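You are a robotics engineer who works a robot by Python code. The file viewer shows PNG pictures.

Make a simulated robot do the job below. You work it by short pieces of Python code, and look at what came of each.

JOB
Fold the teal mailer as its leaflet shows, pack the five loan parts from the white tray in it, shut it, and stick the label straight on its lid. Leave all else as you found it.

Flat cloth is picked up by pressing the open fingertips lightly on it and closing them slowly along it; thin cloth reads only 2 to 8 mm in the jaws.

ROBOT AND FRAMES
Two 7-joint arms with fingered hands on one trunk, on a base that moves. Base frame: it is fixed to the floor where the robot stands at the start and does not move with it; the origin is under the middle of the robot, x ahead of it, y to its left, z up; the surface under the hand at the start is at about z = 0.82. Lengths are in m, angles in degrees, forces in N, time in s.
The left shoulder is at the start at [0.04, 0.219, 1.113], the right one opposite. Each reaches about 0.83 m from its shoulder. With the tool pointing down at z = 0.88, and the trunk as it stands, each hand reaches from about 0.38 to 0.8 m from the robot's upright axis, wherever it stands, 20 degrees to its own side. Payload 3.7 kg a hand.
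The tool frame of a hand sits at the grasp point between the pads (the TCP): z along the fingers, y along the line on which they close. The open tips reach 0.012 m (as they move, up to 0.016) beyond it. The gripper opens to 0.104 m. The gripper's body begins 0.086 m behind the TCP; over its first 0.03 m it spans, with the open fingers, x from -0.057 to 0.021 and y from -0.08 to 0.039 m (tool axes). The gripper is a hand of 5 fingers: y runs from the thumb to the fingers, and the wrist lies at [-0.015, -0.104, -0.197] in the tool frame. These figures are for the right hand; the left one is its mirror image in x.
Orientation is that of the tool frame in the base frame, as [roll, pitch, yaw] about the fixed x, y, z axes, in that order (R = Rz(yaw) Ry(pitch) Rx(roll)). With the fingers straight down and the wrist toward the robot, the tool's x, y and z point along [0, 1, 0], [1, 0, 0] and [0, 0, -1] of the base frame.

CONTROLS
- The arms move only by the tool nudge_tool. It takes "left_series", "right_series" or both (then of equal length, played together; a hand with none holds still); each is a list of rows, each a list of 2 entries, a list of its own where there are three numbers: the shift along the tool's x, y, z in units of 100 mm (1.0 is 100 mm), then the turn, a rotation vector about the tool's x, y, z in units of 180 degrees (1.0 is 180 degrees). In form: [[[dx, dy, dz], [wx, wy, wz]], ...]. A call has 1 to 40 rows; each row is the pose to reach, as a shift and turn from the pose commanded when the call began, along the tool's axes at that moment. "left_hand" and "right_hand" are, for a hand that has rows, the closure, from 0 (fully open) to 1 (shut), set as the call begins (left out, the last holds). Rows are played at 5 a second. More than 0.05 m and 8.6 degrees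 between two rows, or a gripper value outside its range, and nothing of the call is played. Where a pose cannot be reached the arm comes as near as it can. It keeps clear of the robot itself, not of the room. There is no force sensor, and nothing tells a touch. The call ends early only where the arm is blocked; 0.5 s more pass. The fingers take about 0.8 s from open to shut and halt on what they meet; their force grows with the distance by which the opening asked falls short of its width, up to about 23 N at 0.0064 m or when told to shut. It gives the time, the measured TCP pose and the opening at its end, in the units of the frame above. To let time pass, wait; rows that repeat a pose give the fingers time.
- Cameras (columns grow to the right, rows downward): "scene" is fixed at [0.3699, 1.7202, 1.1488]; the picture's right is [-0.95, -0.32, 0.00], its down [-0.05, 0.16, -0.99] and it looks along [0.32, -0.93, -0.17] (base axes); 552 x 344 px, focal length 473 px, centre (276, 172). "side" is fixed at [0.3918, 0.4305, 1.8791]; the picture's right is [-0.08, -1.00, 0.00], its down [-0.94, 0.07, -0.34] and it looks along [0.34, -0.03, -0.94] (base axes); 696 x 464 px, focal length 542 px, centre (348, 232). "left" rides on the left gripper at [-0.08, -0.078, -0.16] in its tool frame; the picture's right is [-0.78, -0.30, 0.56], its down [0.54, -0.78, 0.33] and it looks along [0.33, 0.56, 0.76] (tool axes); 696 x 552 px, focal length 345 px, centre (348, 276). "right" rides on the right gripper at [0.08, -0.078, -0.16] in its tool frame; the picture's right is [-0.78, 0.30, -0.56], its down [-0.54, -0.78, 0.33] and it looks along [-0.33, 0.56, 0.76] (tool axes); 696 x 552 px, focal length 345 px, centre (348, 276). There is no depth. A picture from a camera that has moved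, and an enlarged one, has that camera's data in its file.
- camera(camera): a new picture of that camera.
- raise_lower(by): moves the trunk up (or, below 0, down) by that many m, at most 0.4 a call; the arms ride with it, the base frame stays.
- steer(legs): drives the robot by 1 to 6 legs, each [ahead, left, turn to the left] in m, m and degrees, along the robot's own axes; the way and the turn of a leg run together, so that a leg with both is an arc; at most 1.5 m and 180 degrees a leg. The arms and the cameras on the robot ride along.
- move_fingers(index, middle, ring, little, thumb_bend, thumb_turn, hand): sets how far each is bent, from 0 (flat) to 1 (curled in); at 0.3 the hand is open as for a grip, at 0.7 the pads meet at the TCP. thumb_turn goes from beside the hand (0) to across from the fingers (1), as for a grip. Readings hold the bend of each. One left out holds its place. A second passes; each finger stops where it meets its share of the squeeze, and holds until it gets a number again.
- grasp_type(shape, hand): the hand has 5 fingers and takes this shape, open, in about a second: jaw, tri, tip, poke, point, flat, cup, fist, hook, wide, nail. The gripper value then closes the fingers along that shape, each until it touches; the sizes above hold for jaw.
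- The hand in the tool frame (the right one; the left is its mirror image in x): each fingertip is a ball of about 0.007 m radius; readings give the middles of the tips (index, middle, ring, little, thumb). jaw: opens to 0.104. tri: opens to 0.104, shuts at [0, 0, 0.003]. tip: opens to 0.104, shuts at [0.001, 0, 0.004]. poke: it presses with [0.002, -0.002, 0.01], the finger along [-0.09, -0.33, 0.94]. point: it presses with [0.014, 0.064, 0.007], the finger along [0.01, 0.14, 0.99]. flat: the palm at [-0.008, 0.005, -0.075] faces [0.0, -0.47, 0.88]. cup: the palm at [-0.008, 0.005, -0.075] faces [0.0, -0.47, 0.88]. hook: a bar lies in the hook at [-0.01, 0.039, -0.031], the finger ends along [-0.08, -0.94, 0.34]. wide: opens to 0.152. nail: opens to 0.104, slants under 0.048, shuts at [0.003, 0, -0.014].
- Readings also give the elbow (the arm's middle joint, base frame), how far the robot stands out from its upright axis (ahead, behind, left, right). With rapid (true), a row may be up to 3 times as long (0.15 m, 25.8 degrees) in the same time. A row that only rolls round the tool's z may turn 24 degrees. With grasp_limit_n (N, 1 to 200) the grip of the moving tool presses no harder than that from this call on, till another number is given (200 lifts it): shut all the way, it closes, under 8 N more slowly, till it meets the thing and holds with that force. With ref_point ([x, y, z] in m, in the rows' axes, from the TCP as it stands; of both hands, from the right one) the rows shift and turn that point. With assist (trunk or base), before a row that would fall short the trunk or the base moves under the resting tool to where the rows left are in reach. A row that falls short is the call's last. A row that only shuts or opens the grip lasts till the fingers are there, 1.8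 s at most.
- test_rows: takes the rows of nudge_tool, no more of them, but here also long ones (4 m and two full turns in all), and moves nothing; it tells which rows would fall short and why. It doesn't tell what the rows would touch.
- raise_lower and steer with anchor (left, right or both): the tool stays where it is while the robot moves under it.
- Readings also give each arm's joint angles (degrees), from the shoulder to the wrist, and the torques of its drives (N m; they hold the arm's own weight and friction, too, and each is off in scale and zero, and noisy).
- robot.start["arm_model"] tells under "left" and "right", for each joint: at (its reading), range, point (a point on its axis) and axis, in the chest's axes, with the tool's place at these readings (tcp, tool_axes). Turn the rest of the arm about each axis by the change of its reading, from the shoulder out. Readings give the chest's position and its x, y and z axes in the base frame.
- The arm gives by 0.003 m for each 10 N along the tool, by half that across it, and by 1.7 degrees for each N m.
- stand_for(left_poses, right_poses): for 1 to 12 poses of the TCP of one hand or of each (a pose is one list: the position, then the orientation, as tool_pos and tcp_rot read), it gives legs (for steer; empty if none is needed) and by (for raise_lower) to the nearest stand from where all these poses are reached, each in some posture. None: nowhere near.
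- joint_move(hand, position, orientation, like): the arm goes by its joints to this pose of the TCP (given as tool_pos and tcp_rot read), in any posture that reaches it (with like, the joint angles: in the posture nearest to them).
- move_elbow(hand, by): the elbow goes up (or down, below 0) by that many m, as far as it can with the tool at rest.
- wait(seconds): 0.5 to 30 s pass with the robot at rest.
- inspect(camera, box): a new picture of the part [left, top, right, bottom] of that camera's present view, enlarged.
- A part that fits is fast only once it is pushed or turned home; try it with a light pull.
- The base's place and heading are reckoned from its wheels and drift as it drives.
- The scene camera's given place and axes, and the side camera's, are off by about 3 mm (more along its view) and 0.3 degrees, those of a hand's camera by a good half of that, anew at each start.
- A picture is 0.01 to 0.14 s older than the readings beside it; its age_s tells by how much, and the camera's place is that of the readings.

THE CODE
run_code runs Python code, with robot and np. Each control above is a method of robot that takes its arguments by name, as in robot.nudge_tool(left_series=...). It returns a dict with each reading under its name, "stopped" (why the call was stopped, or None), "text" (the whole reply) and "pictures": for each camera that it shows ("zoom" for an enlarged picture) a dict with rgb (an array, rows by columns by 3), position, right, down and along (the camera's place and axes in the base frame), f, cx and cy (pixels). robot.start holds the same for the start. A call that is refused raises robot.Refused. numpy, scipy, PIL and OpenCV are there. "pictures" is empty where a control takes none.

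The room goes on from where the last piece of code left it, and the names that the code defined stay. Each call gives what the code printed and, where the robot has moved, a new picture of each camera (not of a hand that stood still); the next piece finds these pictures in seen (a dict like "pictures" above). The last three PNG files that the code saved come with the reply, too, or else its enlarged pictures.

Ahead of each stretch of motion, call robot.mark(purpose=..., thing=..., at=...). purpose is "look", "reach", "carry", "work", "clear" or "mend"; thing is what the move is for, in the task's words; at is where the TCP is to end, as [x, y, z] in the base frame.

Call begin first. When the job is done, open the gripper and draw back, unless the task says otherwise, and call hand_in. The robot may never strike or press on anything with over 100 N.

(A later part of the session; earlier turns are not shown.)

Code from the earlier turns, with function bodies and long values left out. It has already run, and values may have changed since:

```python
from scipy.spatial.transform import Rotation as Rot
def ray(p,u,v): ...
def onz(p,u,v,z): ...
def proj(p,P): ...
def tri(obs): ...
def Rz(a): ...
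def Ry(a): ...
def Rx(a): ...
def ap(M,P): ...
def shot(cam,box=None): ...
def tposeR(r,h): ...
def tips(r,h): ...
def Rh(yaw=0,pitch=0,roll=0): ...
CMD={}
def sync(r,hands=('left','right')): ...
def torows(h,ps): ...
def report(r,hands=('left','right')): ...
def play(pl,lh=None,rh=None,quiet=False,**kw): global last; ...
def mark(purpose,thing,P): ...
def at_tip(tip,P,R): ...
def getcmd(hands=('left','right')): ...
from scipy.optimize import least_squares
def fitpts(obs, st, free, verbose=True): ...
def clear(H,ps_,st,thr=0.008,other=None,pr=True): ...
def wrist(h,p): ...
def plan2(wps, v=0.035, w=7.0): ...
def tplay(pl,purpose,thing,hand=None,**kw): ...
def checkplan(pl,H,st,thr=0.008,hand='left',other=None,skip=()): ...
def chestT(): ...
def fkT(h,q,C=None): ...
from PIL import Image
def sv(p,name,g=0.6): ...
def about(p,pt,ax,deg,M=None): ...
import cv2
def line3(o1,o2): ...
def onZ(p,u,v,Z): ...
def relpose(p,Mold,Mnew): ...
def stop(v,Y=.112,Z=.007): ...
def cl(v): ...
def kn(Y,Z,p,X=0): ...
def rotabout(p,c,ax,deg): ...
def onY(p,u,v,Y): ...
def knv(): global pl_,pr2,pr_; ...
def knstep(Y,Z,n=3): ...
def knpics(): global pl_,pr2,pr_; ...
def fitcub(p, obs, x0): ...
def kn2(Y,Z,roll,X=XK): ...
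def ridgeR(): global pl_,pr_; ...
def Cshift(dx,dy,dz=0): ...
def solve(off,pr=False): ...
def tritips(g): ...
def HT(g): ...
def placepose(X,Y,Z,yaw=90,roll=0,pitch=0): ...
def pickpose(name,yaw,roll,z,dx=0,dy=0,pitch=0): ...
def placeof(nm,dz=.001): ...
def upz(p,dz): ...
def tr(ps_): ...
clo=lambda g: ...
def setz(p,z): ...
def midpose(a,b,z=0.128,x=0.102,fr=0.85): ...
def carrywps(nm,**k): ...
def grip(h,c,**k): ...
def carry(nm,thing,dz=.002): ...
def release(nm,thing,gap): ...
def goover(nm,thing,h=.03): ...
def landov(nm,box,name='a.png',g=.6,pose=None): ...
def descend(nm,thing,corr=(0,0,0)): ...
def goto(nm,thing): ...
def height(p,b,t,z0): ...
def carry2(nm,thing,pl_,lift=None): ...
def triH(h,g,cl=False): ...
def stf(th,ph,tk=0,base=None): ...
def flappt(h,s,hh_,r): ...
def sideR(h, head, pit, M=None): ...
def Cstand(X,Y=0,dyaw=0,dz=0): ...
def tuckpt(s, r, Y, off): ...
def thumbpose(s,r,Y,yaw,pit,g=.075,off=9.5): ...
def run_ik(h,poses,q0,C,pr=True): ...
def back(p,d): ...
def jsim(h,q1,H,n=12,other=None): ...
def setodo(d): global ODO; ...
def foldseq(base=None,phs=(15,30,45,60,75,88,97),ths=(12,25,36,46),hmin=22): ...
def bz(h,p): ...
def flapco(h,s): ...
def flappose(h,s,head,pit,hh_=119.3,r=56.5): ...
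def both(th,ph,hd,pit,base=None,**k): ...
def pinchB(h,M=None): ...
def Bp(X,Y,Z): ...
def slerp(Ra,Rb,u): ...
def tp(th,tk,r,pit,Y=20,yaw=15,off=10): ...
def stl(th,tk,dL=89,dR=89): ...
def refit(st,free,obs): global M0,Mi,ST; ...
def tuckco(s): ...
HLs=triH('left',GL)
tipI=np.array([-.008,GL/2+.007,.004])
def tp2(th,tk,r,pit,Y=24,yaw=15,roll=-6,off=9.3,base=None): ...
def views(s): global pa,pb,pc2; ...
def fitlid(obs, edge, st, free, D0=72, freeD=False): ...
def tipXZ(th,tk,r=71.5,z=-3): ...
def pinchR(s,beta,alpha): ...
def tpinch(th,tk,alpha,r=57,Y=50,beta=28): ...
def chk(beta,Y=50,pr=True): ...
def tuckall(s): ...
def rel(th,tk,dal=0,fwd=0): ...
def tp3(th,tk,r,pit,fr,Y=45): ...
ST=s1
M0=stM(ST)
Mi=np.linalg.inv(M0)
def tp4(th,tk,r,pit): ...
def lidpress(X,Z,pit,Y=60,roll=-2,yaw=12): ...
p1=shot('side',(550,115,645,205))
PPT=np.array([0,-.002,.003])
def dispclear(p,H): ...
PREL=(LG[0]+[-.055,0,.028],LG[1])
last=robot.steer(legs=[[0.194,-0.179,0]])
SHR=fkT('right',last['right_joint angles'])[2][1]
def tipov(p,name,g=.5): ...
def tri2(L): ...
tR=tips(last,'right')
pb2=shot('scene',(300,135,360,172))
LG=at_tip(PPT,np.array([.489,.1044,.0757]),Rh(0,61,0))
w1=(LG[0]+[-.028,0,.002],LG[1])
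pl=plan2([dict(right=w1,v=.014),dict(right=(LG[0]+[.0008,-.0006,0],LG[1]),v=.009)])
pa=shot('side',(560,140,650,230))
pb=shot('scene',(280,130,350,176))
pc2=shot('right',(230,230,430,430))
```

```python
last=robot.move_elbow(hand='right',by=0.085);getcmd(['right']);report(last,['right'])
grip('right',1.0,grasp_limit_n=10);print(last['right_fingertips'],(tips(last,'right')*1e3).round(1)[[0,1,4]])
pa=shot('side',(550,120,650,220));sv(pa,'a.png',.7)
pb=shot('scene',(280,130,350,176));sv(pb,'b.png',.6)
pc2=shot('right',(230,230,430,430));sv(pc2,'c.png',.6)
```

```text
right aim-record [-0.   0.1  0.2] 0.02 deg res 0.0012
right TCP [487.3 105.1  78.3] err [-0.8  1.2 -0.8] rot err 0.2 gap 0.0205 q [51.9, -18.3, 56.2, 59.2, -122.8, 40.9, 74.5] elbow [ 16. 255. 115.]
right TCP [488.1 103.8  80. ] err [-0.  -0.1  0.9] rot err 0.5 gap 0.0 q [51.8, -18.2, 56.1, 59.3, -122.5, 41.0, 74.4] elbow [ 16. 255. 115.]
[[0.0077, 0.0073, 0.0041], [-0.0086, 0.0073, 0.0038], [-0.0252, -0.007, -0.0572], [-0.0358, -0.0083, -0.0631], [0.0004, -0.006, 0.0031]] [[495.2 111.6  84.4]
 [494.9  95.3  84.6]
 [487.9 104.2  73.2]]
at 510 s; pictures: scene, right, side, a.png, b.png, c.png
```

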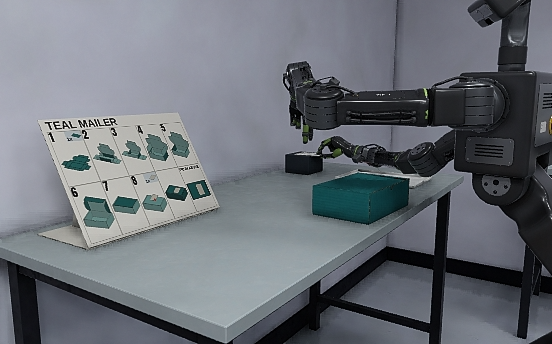

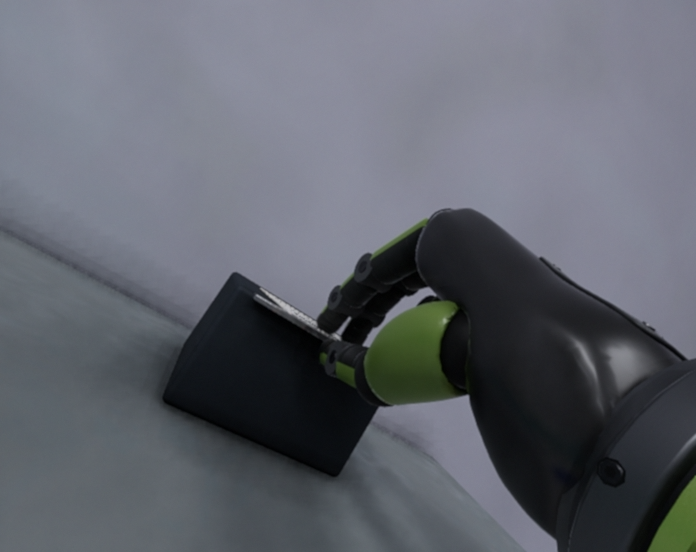

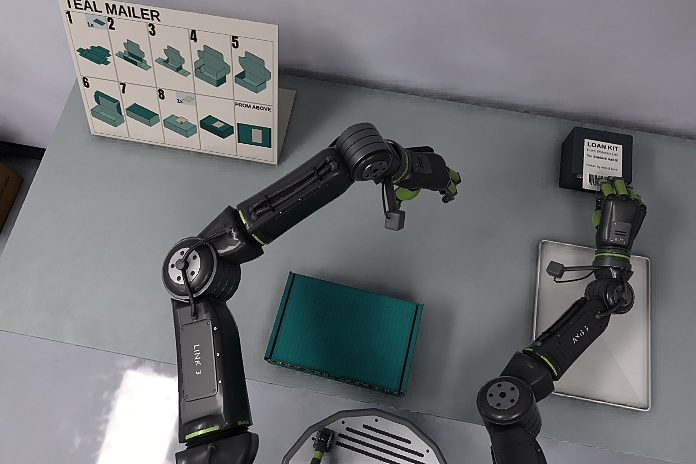

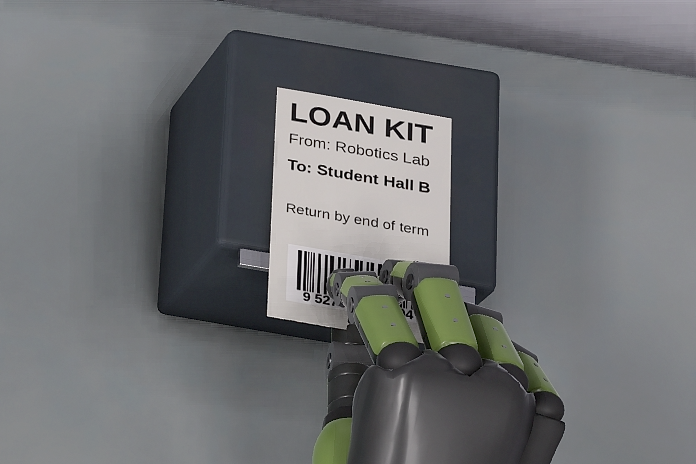

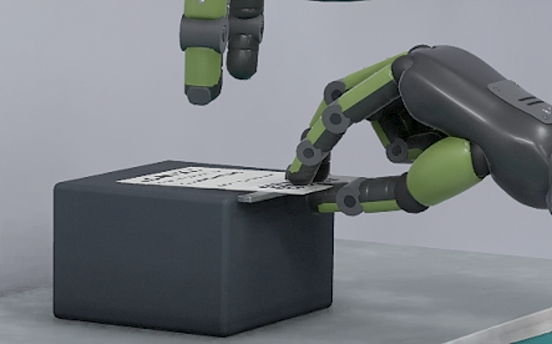

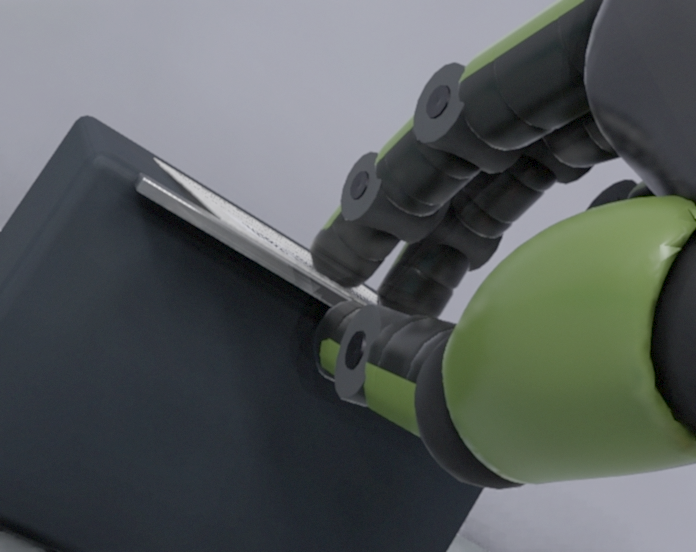

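```python
a=CMD['right']
def lp(dx,dz,pit): return at_tip(PPT,a[0]+a[1]@PPT+[dx,0,dz],Rh(0,pit,0))
pl=plan2([dict(right=lp(-.010,.007,62),v=.004),dict(right=lp(-.028,.022,65),v=.008)])
print([dispclear(p,triH('right',.001,True)) for p in pl['right'][-1:]])
tplay(pl,'carry','label','right');print(last['right_fingertips'])
pa=shot('side',(550,120,650,220));sv(pa,'a.png',.7)
pb=shot('scene',(280,130,350,176));sv(pb,'b.png',.6)
pc2=shot('right',(180,210,430,460));sv(pc2,'c.png',.6)
```

```text
[{'body': ('thT', 45.1), 'bar': ('thT', 36.6), 'tray': ('wrist', 20.9), 'table': ('wrist', 35.9)}]
right TCP [460.2 103.5 101. ] err [ 0.3 -0.4  0.1] rot err 0.3 gap 0.0002 q [43.0, -17.3, 43.1, 70.1, -116.2, 39.0, 83.3] elbow [ -9. 258.  81.]
[[0.0082, 0.0064, 0.003], [-0.0086, 0.0061, 0.0039], [-0.0247, -0.0052, -0.0656], [-0.0366, -0.0046, -0.0711], [0.0, -0.0057, 0.0024]]
at 512 s; pictures: scene, right, side, a.png, b.png, c.png
```

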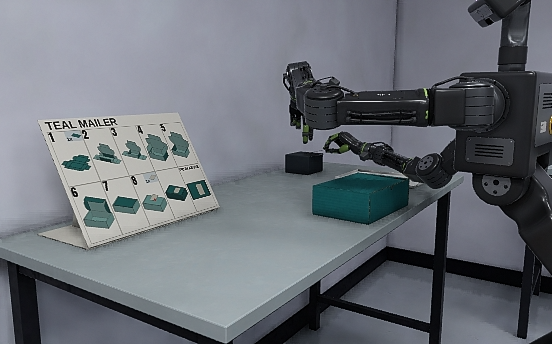

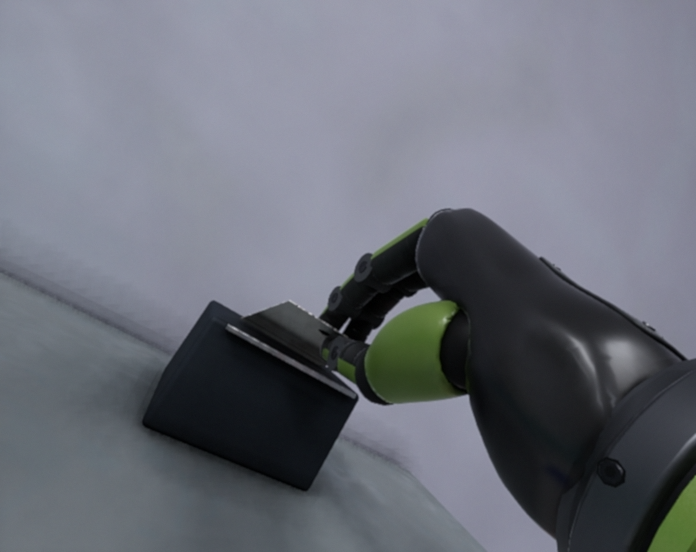

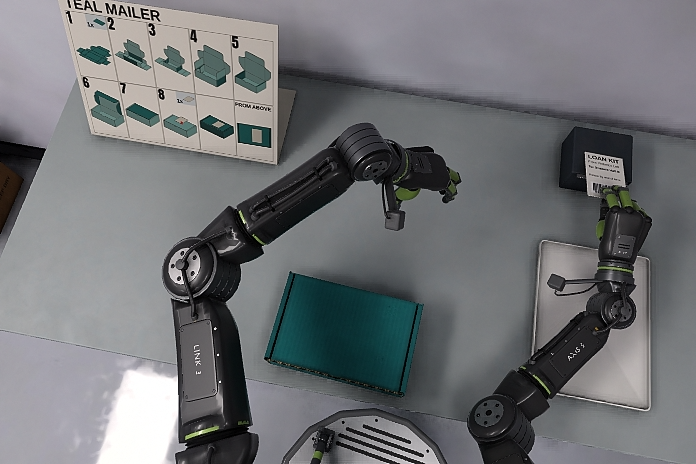

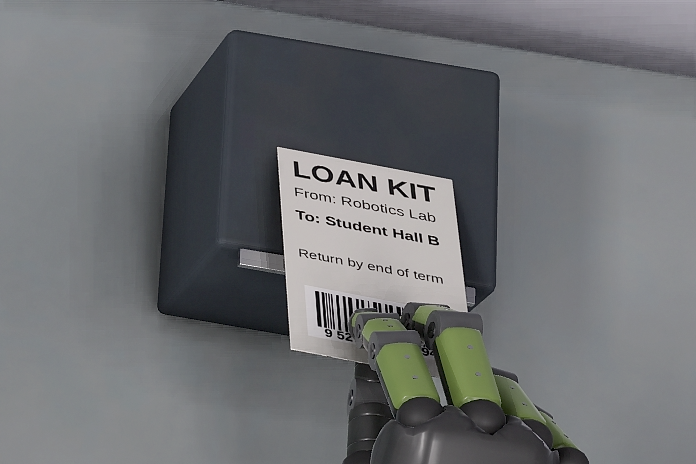

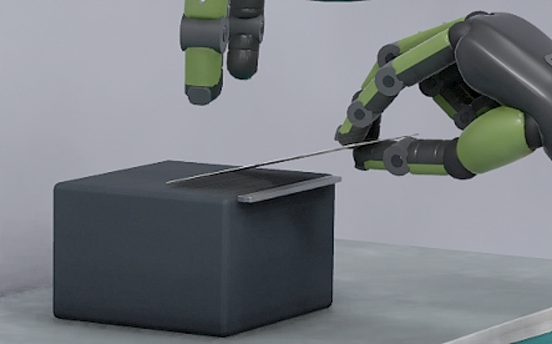

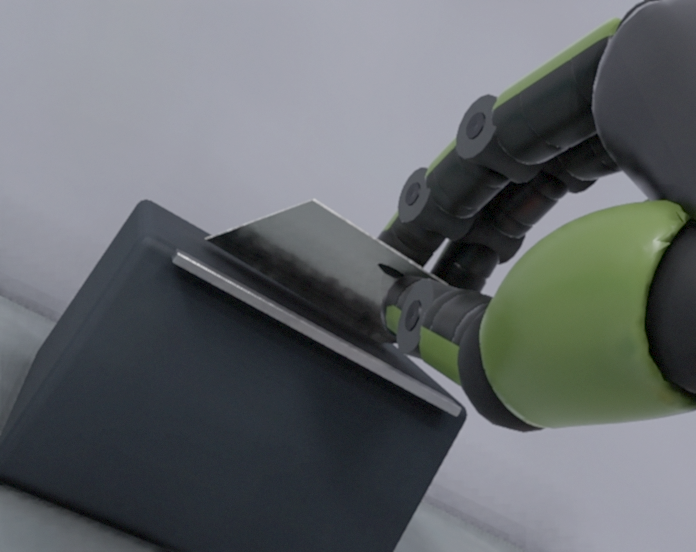

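```python
DB2=np.array([-.175,.185,0])
PLACE=at_tip(PPT,Bp(-44,-20.4,97),M0[:3,:3]@Rh(0,78,0))
HI=(PLACE[0]-DB2+[0,0,.10],PLACE[1]);a=CMD['right']
w1=(a[0]+[-.015,0,.075],Rh(0,72,0));w2=(np.array([.37,.21,.215]),slerp(w1[1],HI[1],.7))
pl=plan2([dict(right=w1,v=.025),dict(right=w2,v=.04),dict(right=HI,v=.035)])
print(HI[0],wrist('right',HI),[float(round(np.linalg.norm(wrist('right',p)-SHR),3)) for p in pl['right']])
t=robot.test_rows(right_series=torows('right',pl['right']+[upz(HI,-.05),upz(HI,-.10)]));print(t['text'],t.keys())
```

```text
[0.237  0.3504 0.2026] [0.0219 0.348  0.1414] [0.526, 0.518, 0.509, 0.5, 0.479, 0.449, 0.423, 0.403, 0.385, 0.369, 0.355, 0.344, 0.335, 0.331]
every row is in reach
right fingertips at the last pose, as now bent (base frame): [[0.625, 0.197, 0.928], [0.62, 0.179, 0.927], [0.548, 0.186, 0.931], [0.539, 0.177, 0.932], [0.619, 0.189, 0.917]] dict_keys(['stopped', 'text', 'every row is in reach', 'right fingertips at the last pose, as now bent (base frame)', 'pictures'])
at 512 s; pictures: scene, side
```

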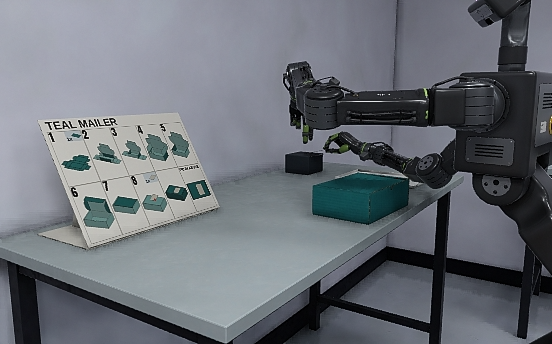

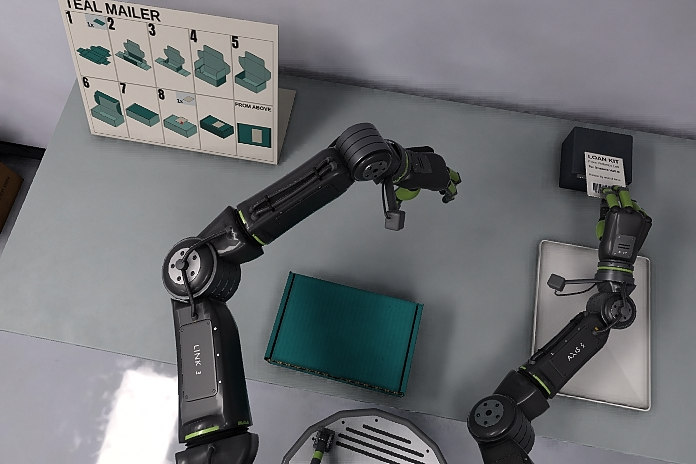

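```python
w1=(a[0]+[-.004,0,.105],Rh(0,68,0));w2=(np.array([.385,.20,.245]),slerp(w1[1],HI[1],.45))
pl=plan2([dict(right=w1,v=.026),dict(right=w2,v=.038),dict(right=HI,v=.035)])
checkplan(pl,triH('right',.001,True),ST,.02,'right',other=HLs)
tplay(pl,'carry','label','right');print(last['right_fingertips'])
pa=shot('side',(420,170,580,330));sv(pa,'a.png',.7)
pc2=shot('right',(130,180,430,480));sv(pc2,'c.png',.6)
```

```text
right rows 15
right TCP [237.5 348.  202.3] err [ 0.5 -2.4 -0.3] rot err 0.4 gap 0.0007 q [16.0, 12.5, -49.7, 124.0, -72.2, -49.9, 67.1] elbow [-148.  138.   -2.]
[[0.0083, 0.0057, 0.0029], [-0.0086, 0.0048, 0.0029], [-0.0256, -0.0041, -0.066], [-0.0366, -0.0046, -0.0711], [0.0, -0.0057, 0.0024]]
at 518 s; pictures: scene, right, side, a.png, c.png
```

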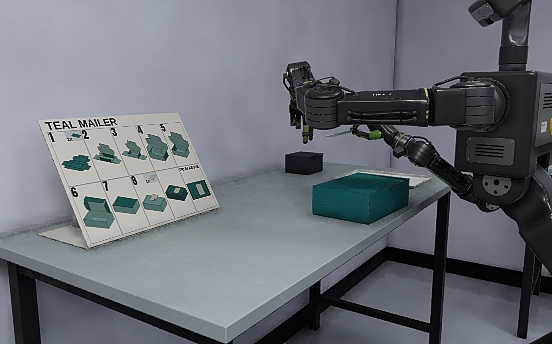

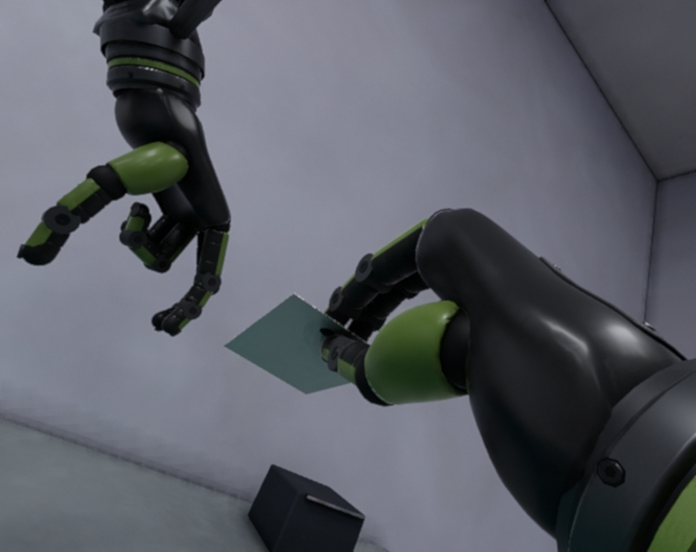

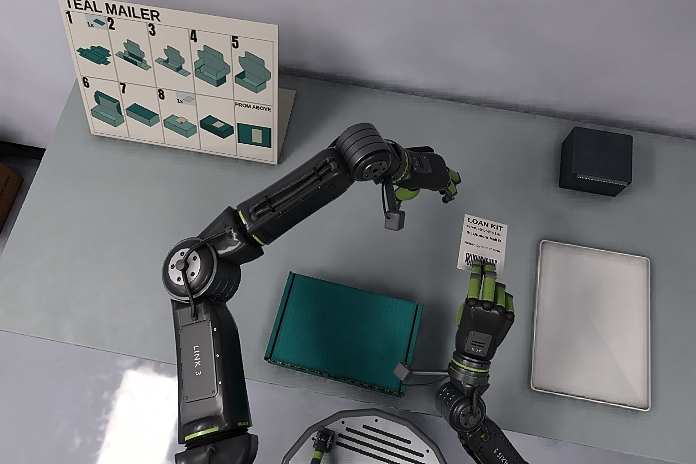

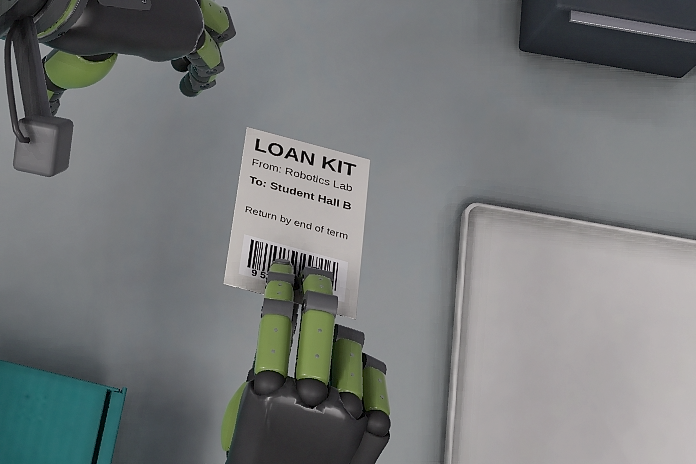

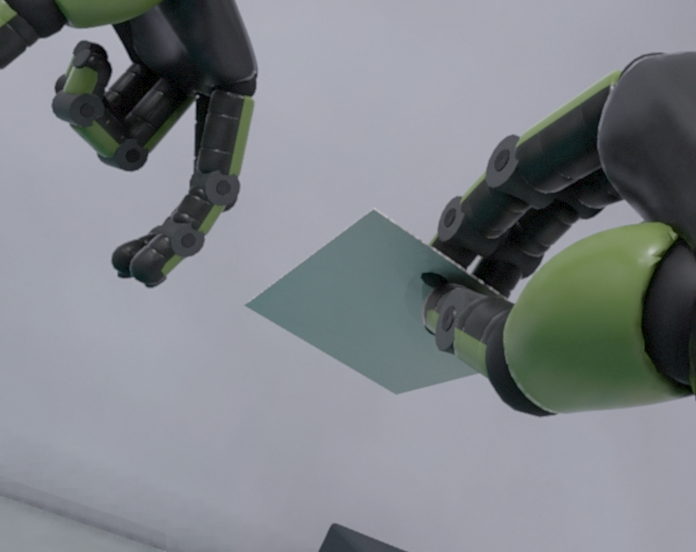

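```python
mark('carry','label',upz(PLACE,.10)[0])
last=robot.steer(legs=[[-0.199,0.159,0]]);print(last['stopped'],last['clock'],last['robot x, y, heading'])
sync(last);getcmd();report(last);print(chestT().round(3))
SHL=fkT('left',last['left_joint angles'])[2][1];SHR=fkT('right',last['right_joint angles'])[2][1]
pa=shot('side',(255,250,455,410));tipov(pa,'a.png',.7)
pb=shot('scene',(295,110,425,195));tipov(pb,'b.png',.6)
pc2=shot('left');tipov(pc2,'c.png',.6)
```

```text
None 520.3 [0.0585, 0.6184, -23.4]
left aim-record [-0.4 -1.2  2. ] 0.05 deg res 0.0011
right aim-record [ 0.1 -1.2 -0.1] 0.14 deg res 0.0012
left TCP [178.  642.4 177.1] err [ 0.4  1.2 -2. ] rot err 0.1 gap 0.0748 q [87.4, 33.4, -70.1, 77.5, 92.8, -71.5, -14.6] elbow [-55. 939. 293.]
right TCP [ 63.8 532.3 202.2] err [-0.1  1.2  0.1] rot err 0.1 gap 0.0 q [16.0, 12.5, -49.7, 124.1, -72.1, -49.9, 66.9] elbow [-321.  321.   -4.]
[[ 0.989  0.145  0.002 -0.409]
 [-0.145  0.989  0.     0.621]
 [-0.002 -0.001  1.     0.297]
 [ 0.     0.     0.     1.   ]]
at 520 s; pictures: scene, right, left, side, a.png, b.png, c.png
```

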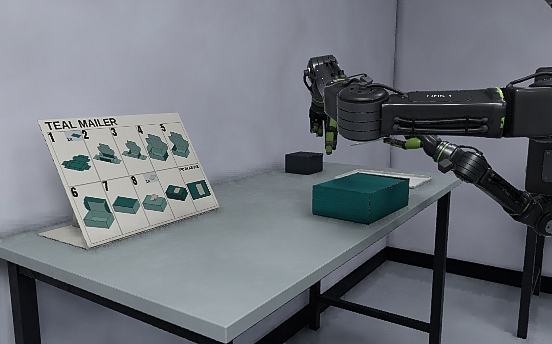

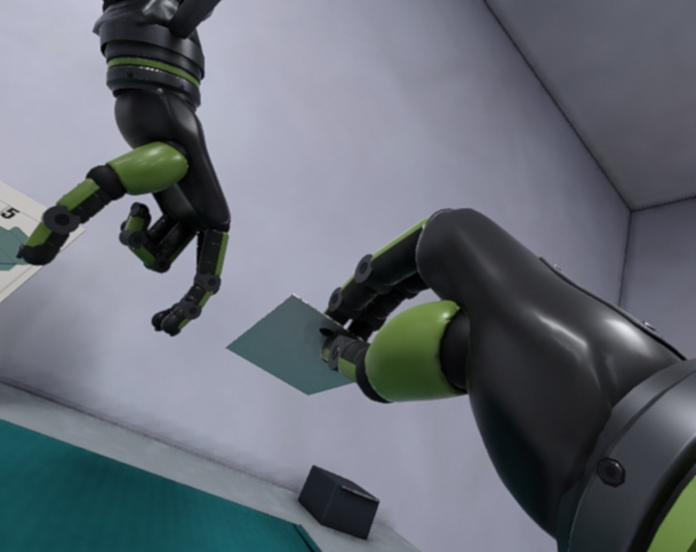

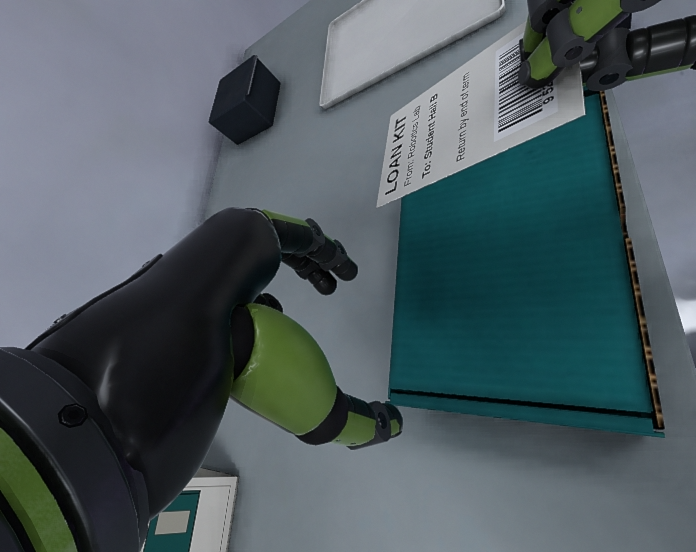

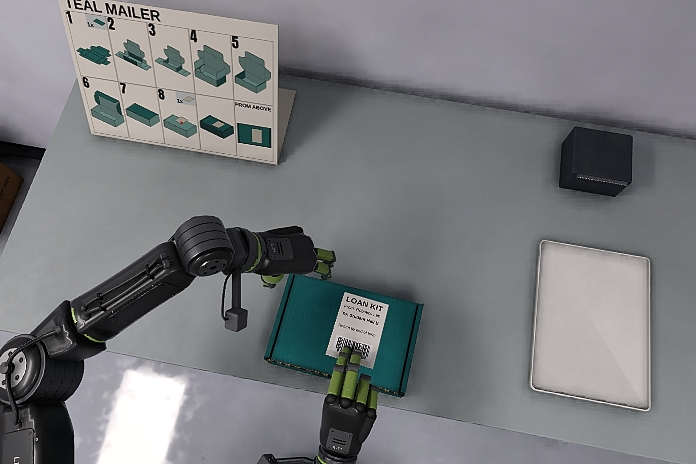

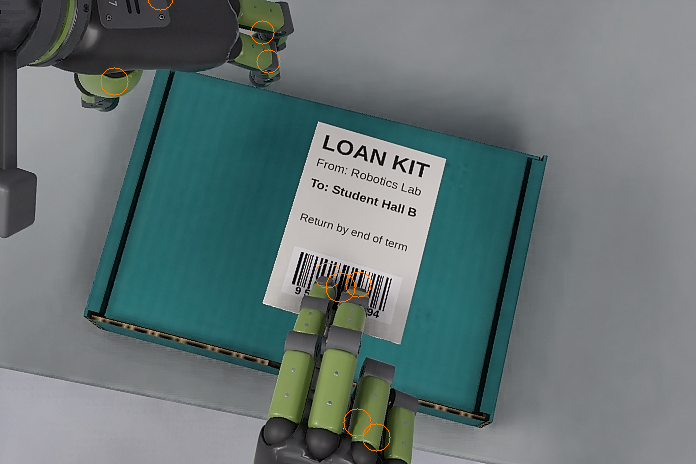

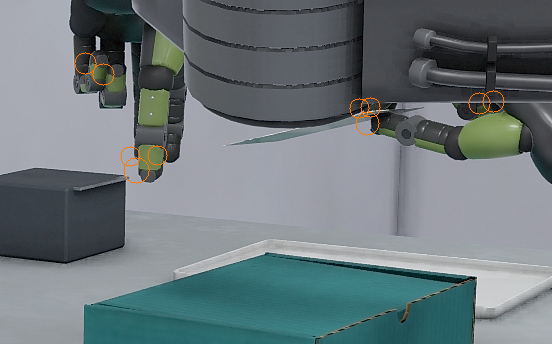

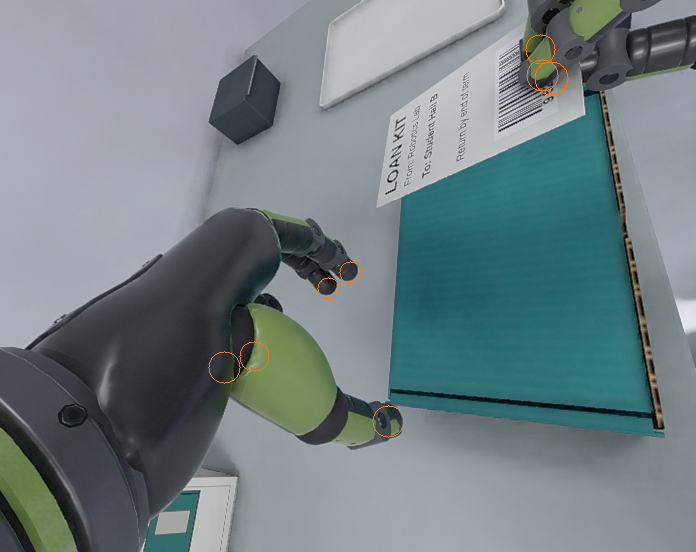

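```python
tL=tips(last,'left');tR=tips(last,'right')
d1=tri2([(pa,101,98),(pb,149,170)])-tL[4];print(d1*1e3,(onz(pa,101,98,tL[4][2])-tL[4])*1e3,(onz(pa,262,76,tL[0][2])-tL[0])*1e3)
LC=np.array([[.0574,.0382,0],[.0574,-.0382,0],[-.0574,-.0382,0],[-.0574,.0382,0]])  # BL BR FR FL
def fitlabel(obs,x0):
    def mk(v): return v[:3],Rot.from_euler('xyz',v[3:],degrees=True).as_matrix()
    def f(v):
        P,R=mk(v);out=[]
        for i,p,u,w in obs:
            X=ap(M0,P+R@LC[i]);d=(X-p['position'])@p['along'];out+=list((proj(p,X)-[u,w])*d/p['f']*1e3)
        return np.array(out)
    r=least_squares(f,x0,x_scale=[.001]*3+[1]*3);print('label in box frame',(r.x[:3]*1e3).round(1),'rpy',r.x[3:].round(1),'res',r.fun.round(1).tolist());return mk(r.x)
LBL=fitlabel([(0,pa,318,122),(1,pa,446,158),(2,pa,400,344),(3,pa,263,304),(0,pb,223,146),(2,pb,424,108)],[0,-.02,.19,0,10,0])
print((np.array([LBL[0]+LBL[1]@c for c in LC])*1e3).round(1))
s=fitpts([('SR',(-83,-205,-3),pa,493,422),('SL',(-83,205,-3),pa,84,314),('SR',(83,-205,-3),pa,547,156)],ST,['x','y','yaw'])
```

```text
[-11.7367   4.8569   1.4263] [-11.153    5.2637   0.    ] [-9.3927  1.8779  0.    ]
label in box frame [ -9.7 -24.6 188.7] rpy [ 2.4 15.4 -1.1] res [-0.2, -0.2, 0.2, 0.3, 0.5, 0.6, -0.3, 0.3, -0.7, 0.1, -0.4, -0.2]
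[[ 46.8  12.5 175. ]
 [ 44.5 -63.8 171.9]
 [-66.2 -61.7 202.3]
 [-63.9  14.6 205.5]]
{'x': 0.1103, 'y': 0.5531, 'yaw': -3.5} res mm [-0.4, -0.3, -0.1, 0.3, 0.5, 0.0]
at 520 s; pictures: none, as the robot has not moved
```

```python
setodo([-.0105,.0038,0])
PR_,RR_=tposeR(last,'right');Rl=M0[:3,:3]@LBL[1];Pl=ap(M0,LBL[0])
pin_l=Rl.T@(PR_+RR_@PPT-Pl);Rrel=Rl.T@RR_;print('pinch in label',(pin_l*1e3).round(1),'hand err',((PR_-CMD['right'][0])*1e3).round(1))
ZF=.0785
def labelpose(tau,piv,dz=0,dX=0,dY=0,yaw=0):
    R=M0[:3,:3]@Rz(yaw)@Ry(tau);E=ap(M0,[.0574+dX,-.0204+dY,ZF+dz]);c=E-R@np.array([.0574,0,0])
    return at_tip(PPT,c+R@pin_l,R@Rrel@Rx(piv))
sC=stl(91.5,90)
for tau,piv in[(20,0),(18,5),(16,10),(15,14),(14,17)]:
    p=labelpose(tau,piv);z=Mi[:3,:3]@p[1][:,2]
    print(tau,piv,'pitch %.0f'%(90+np.degrees(np.arcsin(z[2]))),(ap(Mi,p[0])*1e3).round(),clear(triH('right',.010),p,sC,.015))
def pinpose(X,Y,Z,yaw=-62,pit=-8,roll=0): return at_tip(tipI,Bp(X,Y,Z),M0[:3,:3]@Rh(yaw,pit,roll))
for rl in(0,6,-6):
    p=pinpose(44,-22,88,roll=rl);print(rl,(ap(Mi,p[0]+np.array(last['left_fingertips'])[[0,1,4]]@p[1].T)*1e3).round().tolist(),clear(HLs,p,sC,.012,(triH('right',.01),labelpose(16,10))))
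print(robot.test_rows(right_series=torows('right',[labelpose(20,0,.02),labelpose(20,0),labelpose(16,10),back(labelpose(16,10),.03)]),left_series=torows('left',[pinpose(44,-10,130,roll=6),pinpose(44,-22,88,roll=6),pinpose(0,-20,82,roll=6),pinpose(-40,-20,82,roll=6)]))['text'])
```

```text
pinch in label [-43.6   3.4  -3.9] hand err [-0.1  1.2  0.1]
20 0 pitch 73 [-41. -17. 112.] [('front', 'th1', 7.0), ('lid', 'th1', 8.4), ('tuck', 'th1', 11.0)]
18 5 pitch 70 [-42. -17. 109.] [('front', 'th1', 5.5), ('lid', 'th1', 6.6), ('tuck', 'th1', 9.7)]
16 10 pitch 67 [-43. -17. 106.] [('front', 'th1', 4.1), ('lid', 'th1', 4.7), ('tuck', 'th1', 7.9)]
15 14 pitch 64 [-43. -17. 104.] [('front', 'th1', 4.5), ('lid', 'th1', 4.5), ('tuck', 'th1', 7.3)]
14 17 pitch 62 [-43. -17. 102.] [('front', 'th1', 4.2), ('lid', 'th1', 3.9), ('tuck', 'th1', 6.4)]
0 [[43.0, -23.0, 88.0], [59.0, -14.0, 87.0], [10.0, 60.0, 102.0]] [('lid', 'midT', 3.1)]
6 [[43.0, -23.0, 88.0], [60.0, -14.0, 89.0], [10.0, 60.0, 103.0]] [('lid', 'idxT', 3.5)]
-6 [[43.0, -23.0, 88.0], [59.0, -14.0, 85.0], [10.0, 60.0, 101.0]] [('lid', 'midT', 1.4)]
every row is in reach
left fingertips at the last pose, as now bent (base frame): [[0.511, 0.405, 0.905], [0.529, 0.408, 0.907], [0.531, 0.451, 0.975], [0.542, 0.453, 0.982], [0.505, 0.493, 0.919]]
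right fingertips at the last pose, as now bent (base frame): [[0.491, 0.424, 0.944], [0.486, 0.408, 0.944], [0.417, 0.413, 0.963], [0.409, 0.403, 0.965], [0.485, 0.417, 0.934]]
at 520 s; pictures: scene, side
```

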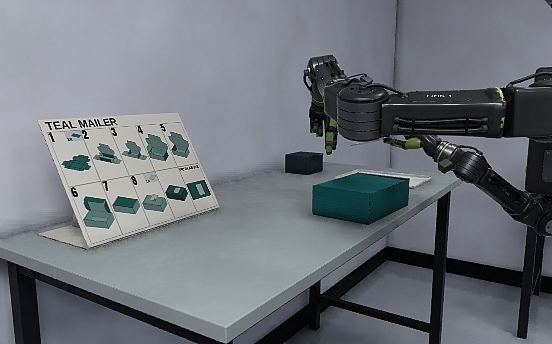

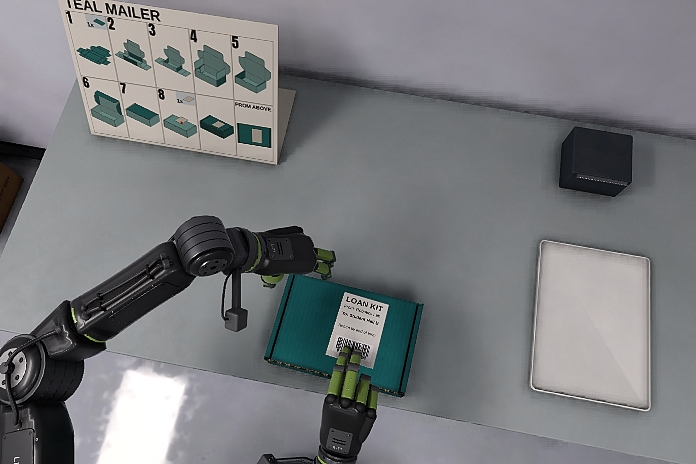

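```python
err=PR_-CMD['right'][0]
def lpz(*a,**k):
    p=labelpose(*a,**k);return (p[0]-err,p[1])
pl=plan2([dict(right=lpz(19,0,.035),left=pinpose(60,55,150,roll=3,pit=-4),v=.028),dict(right=lpz(20,0,.008),left=pinpose(56,45,125,roll=6),v=.012)])
tplay(pl,'carry','label','right')
pa=shot('side',(255,250,455,410));sv(pa,'a.png',.7)
pb=shot('scene',(305,135,425,210));sv(pb,'b.png',.6)
pc2=shot('left');sv(pc2,'c.png',.6)
```

```text
left TCP [157.1 637.9 139.2] err [0.1 0.6 0.2] rot err 0.2 gap 0.0748 q [87.2, 30.8, -75.6, 81.3, 84.3, -72.7, -9.8] elbow [-52. 928. 291.]
right TCP [ 67.6 536.9 123.2] err [-0.1 -0.4  0.1] rot err 0.2 gap 0.0 q [12.9, 15.6, -50.8, 115.4, -78.0, -46.9, 78.4] elbow [-339.  313.   -3.]
at 522 s; pictures: scene, right, left, side, a.png, b.png, c.png
```

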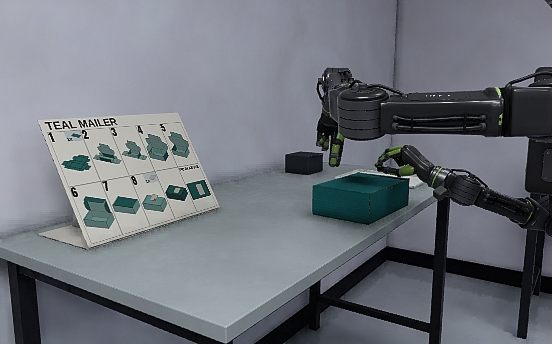

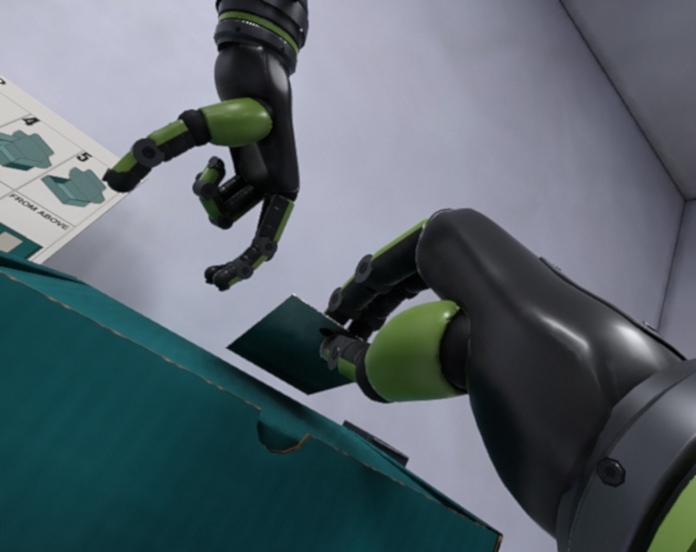

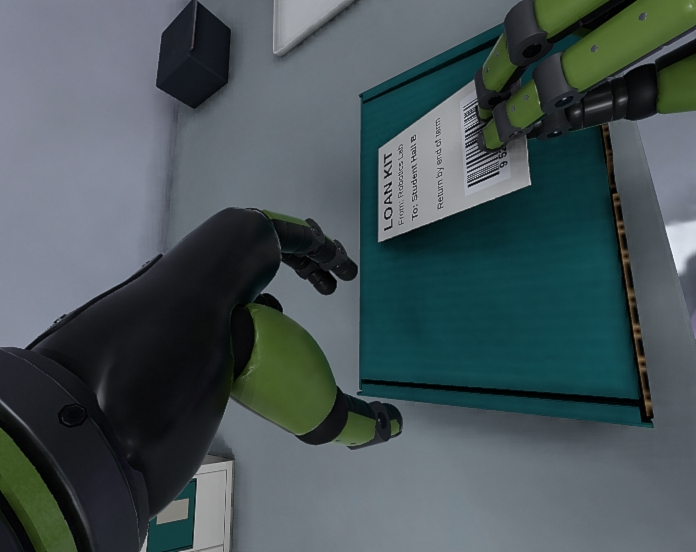

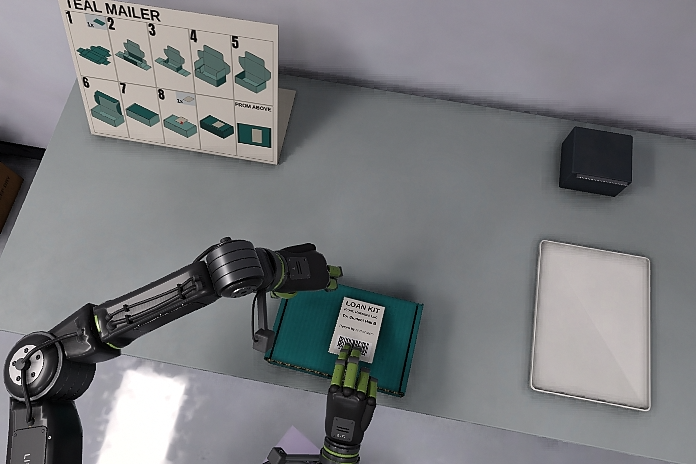

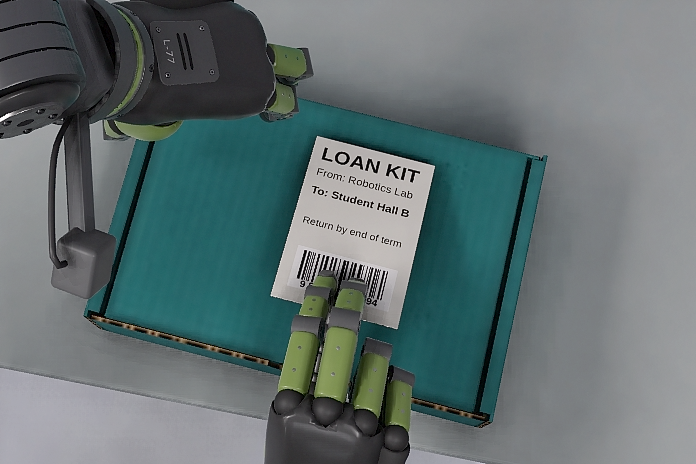

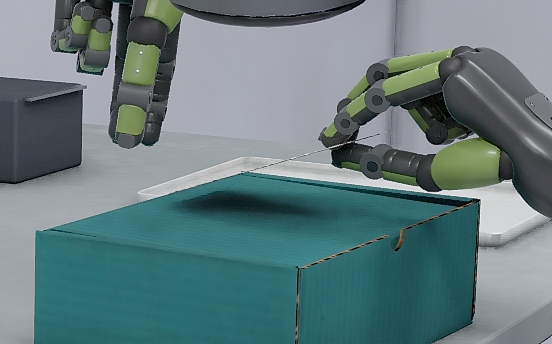

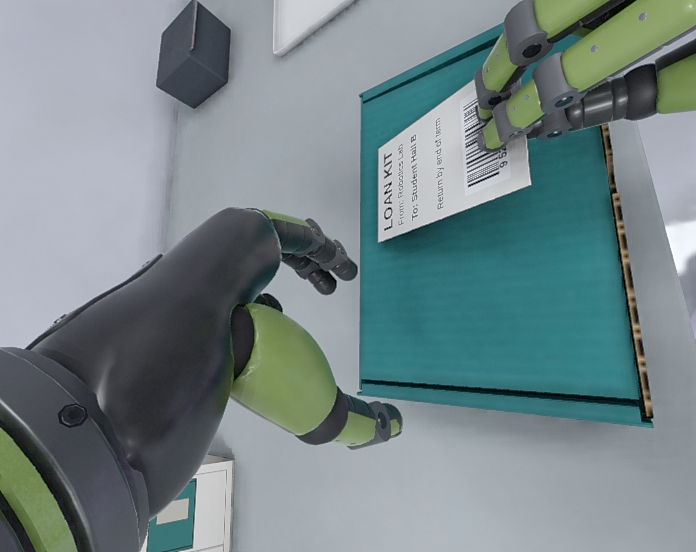

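```python
L2=fitlabel([(0,pa,317,136),(1,pa,435,166),(2,pa,397,329),(3,pa,271,295),(2,pb,382,134)],[0,-.02,.11,0,20,0])
print((np.array([L2[0]+L2[1]@c for c in LC])*1e3).round(1))
L3=fitlabel([(0,pa,317,136),(1,pa,435,166),(2,pa,397,329),(3,pa,271,295),(2,pb,382,134),(0,pc2,379,242),(1,pc2,379,149),(3,pc2,531,184)],[0,-.02,.11,0,20,0])
print((np.array([L3[0]+L3[1]@c for c in LC])*1e3).round(1))
for u in[(379,242),(379,149)]: print('L',onZ(pc2,*u,86))
for u in[(360,380),(360,96),(653,425)]: print('box',onZ(pc2,*u,78))
```

```text
label in box frame [  5.5 -21.1 102.7] rpy [-0.9 21.1 -0.5] res [0.0, 0.3, -0.0, -0.3, 0.2, -1.2, -0.5, -0.4, 1.6, 0.3]
[[ 59.2  16.7  81.6]
 [ 59.  -59.7  82.6]
 [-48.1 -58.9 123.9]
 [-47.9  17.5 122.9]]
label in box frame [  4.7 -21.6 103.2] rpy [-0.9 21.  -0.8] res [0.6, 1.0, 0.5, 0.7, 0.2, -0.1, -0.5, 0.3, 2.8, -0.1, 0.0, 1.1, -1.8, 1.4, -1.7, 0.4]
[[ 58.5  15.9  82.1]
 [ 57.9 -60.5  83.2]
 [-49.2 -59.1 124.4]
 [-48.6  17.3 123.3]]
L [56.2 16.2 86. ]
L [ 54.2 -59.2  86. ]
box [ 79.9 115.8  78. ]
box [  76.7 -123.1   78. ]
box [-82.  128.1  78. ]
at 522 s; pictures: none, as the robot has not moved
```

```python
K=dict(dX=-.001,dY=.0012,yaw=.5)
pl=plan2([dict(right=lpz(20,0,.0035,**K),left=pinpose(48,5,116,roll=6),v=.016),dict(right=lpz(16,9,.001,**K),left=pinpose(44,-21,100,roll=6),v=.012,w=4),dict(left=pinpose(44,-21,86,roll=6),v=.005)])
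print(len(pl['left']))
tplay(pl,'work','label','right');print((ap(Mi,tips(last,'left'))*1e3).round(1)[[0,1,4]])
pa=shot('side',(255,250,455,410));sv(pa,'a.png',.7)
pb=shot('scene',(305,135,425,210));sv(pb,'b.png',.6)
pc2=shot('left',(280,120,620,420));sv(pc2,'c.png',.6)
```

```text
9
left TCP [140.6 571.3 103.3] err [-0.5 -0.7  3.3] rot err 0.8 gap 0.0739 q [85.2, 22.7, -79.2, 80.2, 79.1, -68.1, -2.4] elbow [-34. 883. 276.]
right TCP [ 64.  536.3 110.2] err [-1.  -1.4  0.7] rot err 0.4 gap 0.0 q [12.2, 15.8, -50.2, 117.5, -69.8, -47.4, 71.8] elbow [-343.  309.   -5.]
[[ 43.3 -21.9  90.1]
 [ 59.  -14.2  91. ]
 [  9.3  60.2 103.3]]
at 524 s; pictures: scene, right, left, side, a.png, b.png, c.png
```

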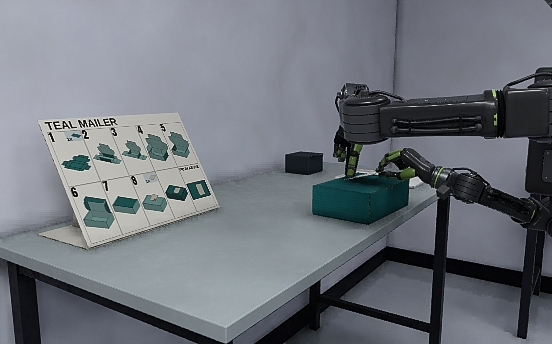

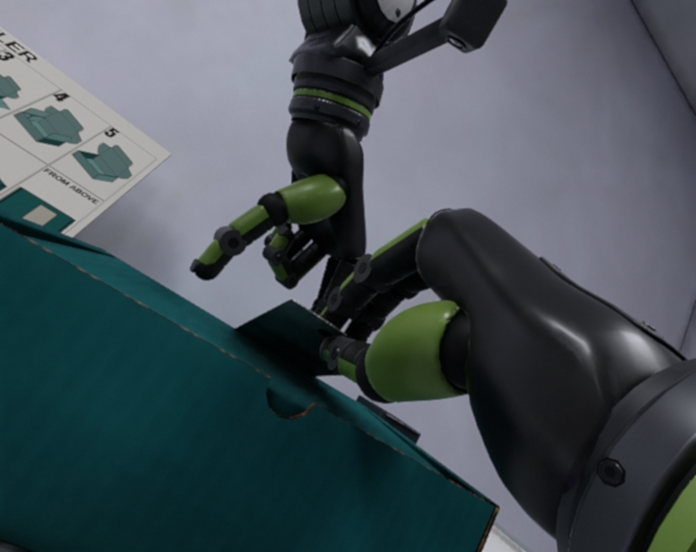

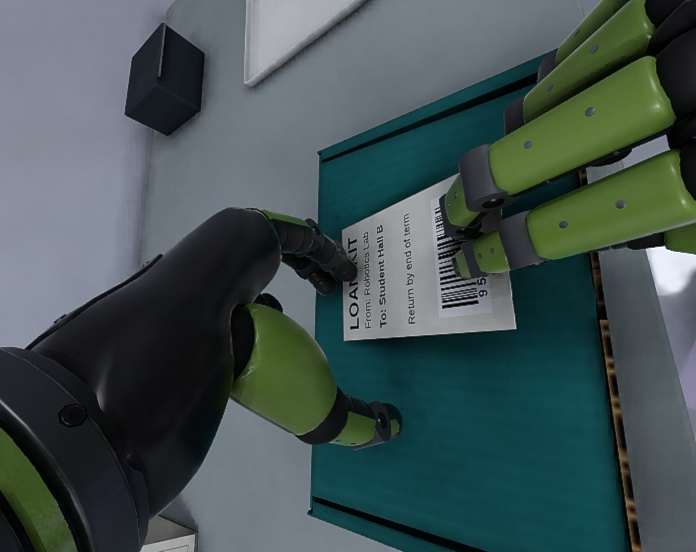

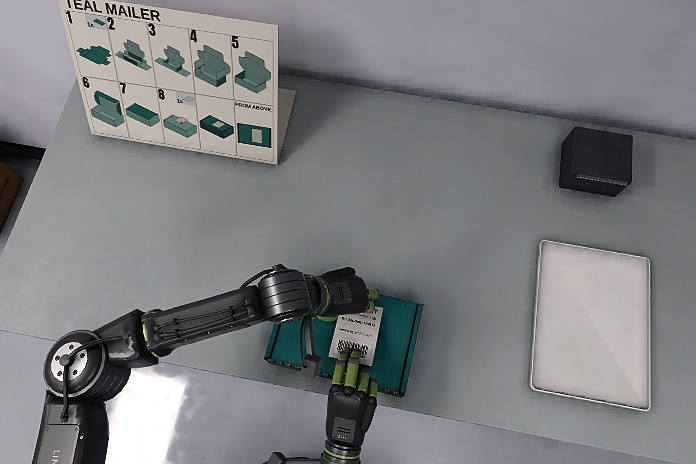

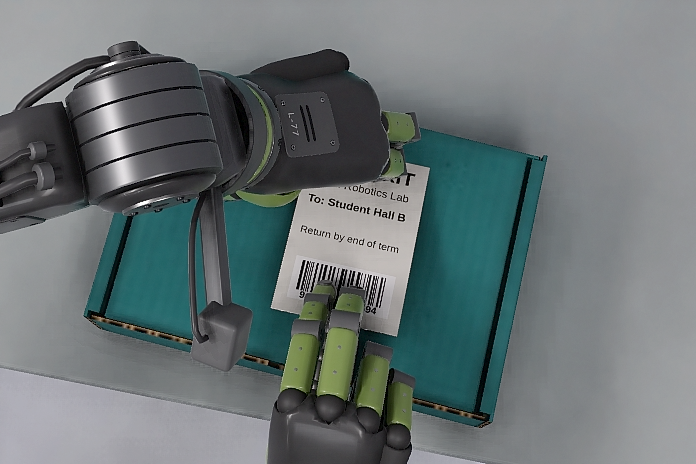

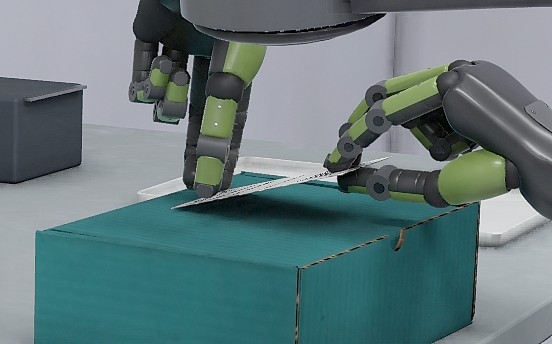

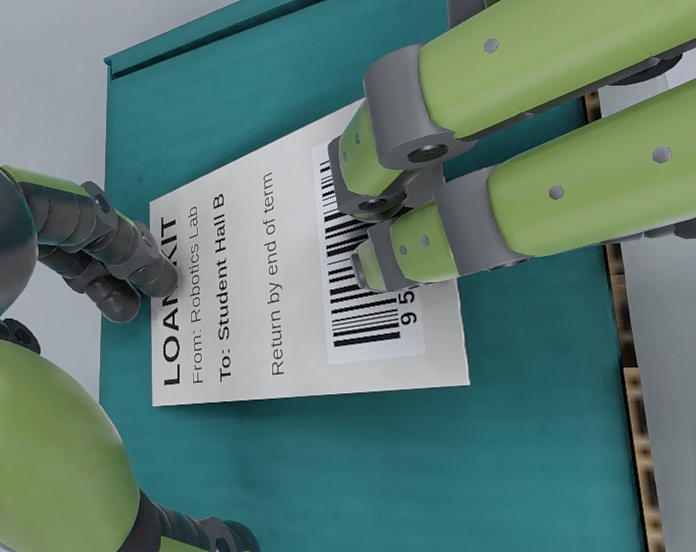

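```python
L2=fitlabel([(1,pa,430,168),(2,pa,396,338),(3,pa,270,306),(2,pb,389,158),(0,pb,170,208)],[0,-.02,.10,0,16,0])
print((np.array([L2[0]+L2[1]@c for c in LC])*1e3).round(1))
for u in[(152,407),(149,202)]: print('L',onZ(pc2,*u,78.5))
print('FL',onZ(pc2,469,385,109),'box',onZ(pc2,105,58,78),onZ(pc2,99,415,78))
```

```text
label in box frame [  2.1 -20.3  93.9] rpy [ 1.1 16.8  1.3] res [0.1, 0.3, 0.1, -0.7, -0.1, 0.3, 0.9, -0.1, -0.8, 0.1]
[[ 56.4  19.1  78. ]
 [ 57.7 -57.2  76.6]
 [-52.2 -59.7 109.7]
 [-53.5  16.7 111.1]]
L [53.8 20.3 78.5]
L [ 55.5 -56.1  78.5]
FL [-54.8  18.2 109. ] box [  79.8 -126.1   78. ] [79.1 22.8 78. ]
at 524 s; pictures: none, as the robot has not moved
```

```python
a=about(CMD['right'],[.044,-.021,.08],[0,0,1],-1.25)
mark('work','label',a[0]);play({'right':[a]})
pa=shot('side',(255,250,455,410));sv(pa,'a.png',.7)
pc2=shot('left',(280,120,620,420));sv(pc2,'c.png',.6)
```

```text
right TCP [ 65.3 538.9 110.9] err [ 0.1 -0.8  1.4] rot err 0.2 gap 0.0 q [12.0, 14.1, -50.5, 116.7, -71.0, -48.8, 71.1] elbow [-345.  320.   -7.]
at 524 s; pictures: scene, side, a.png, c.png
```

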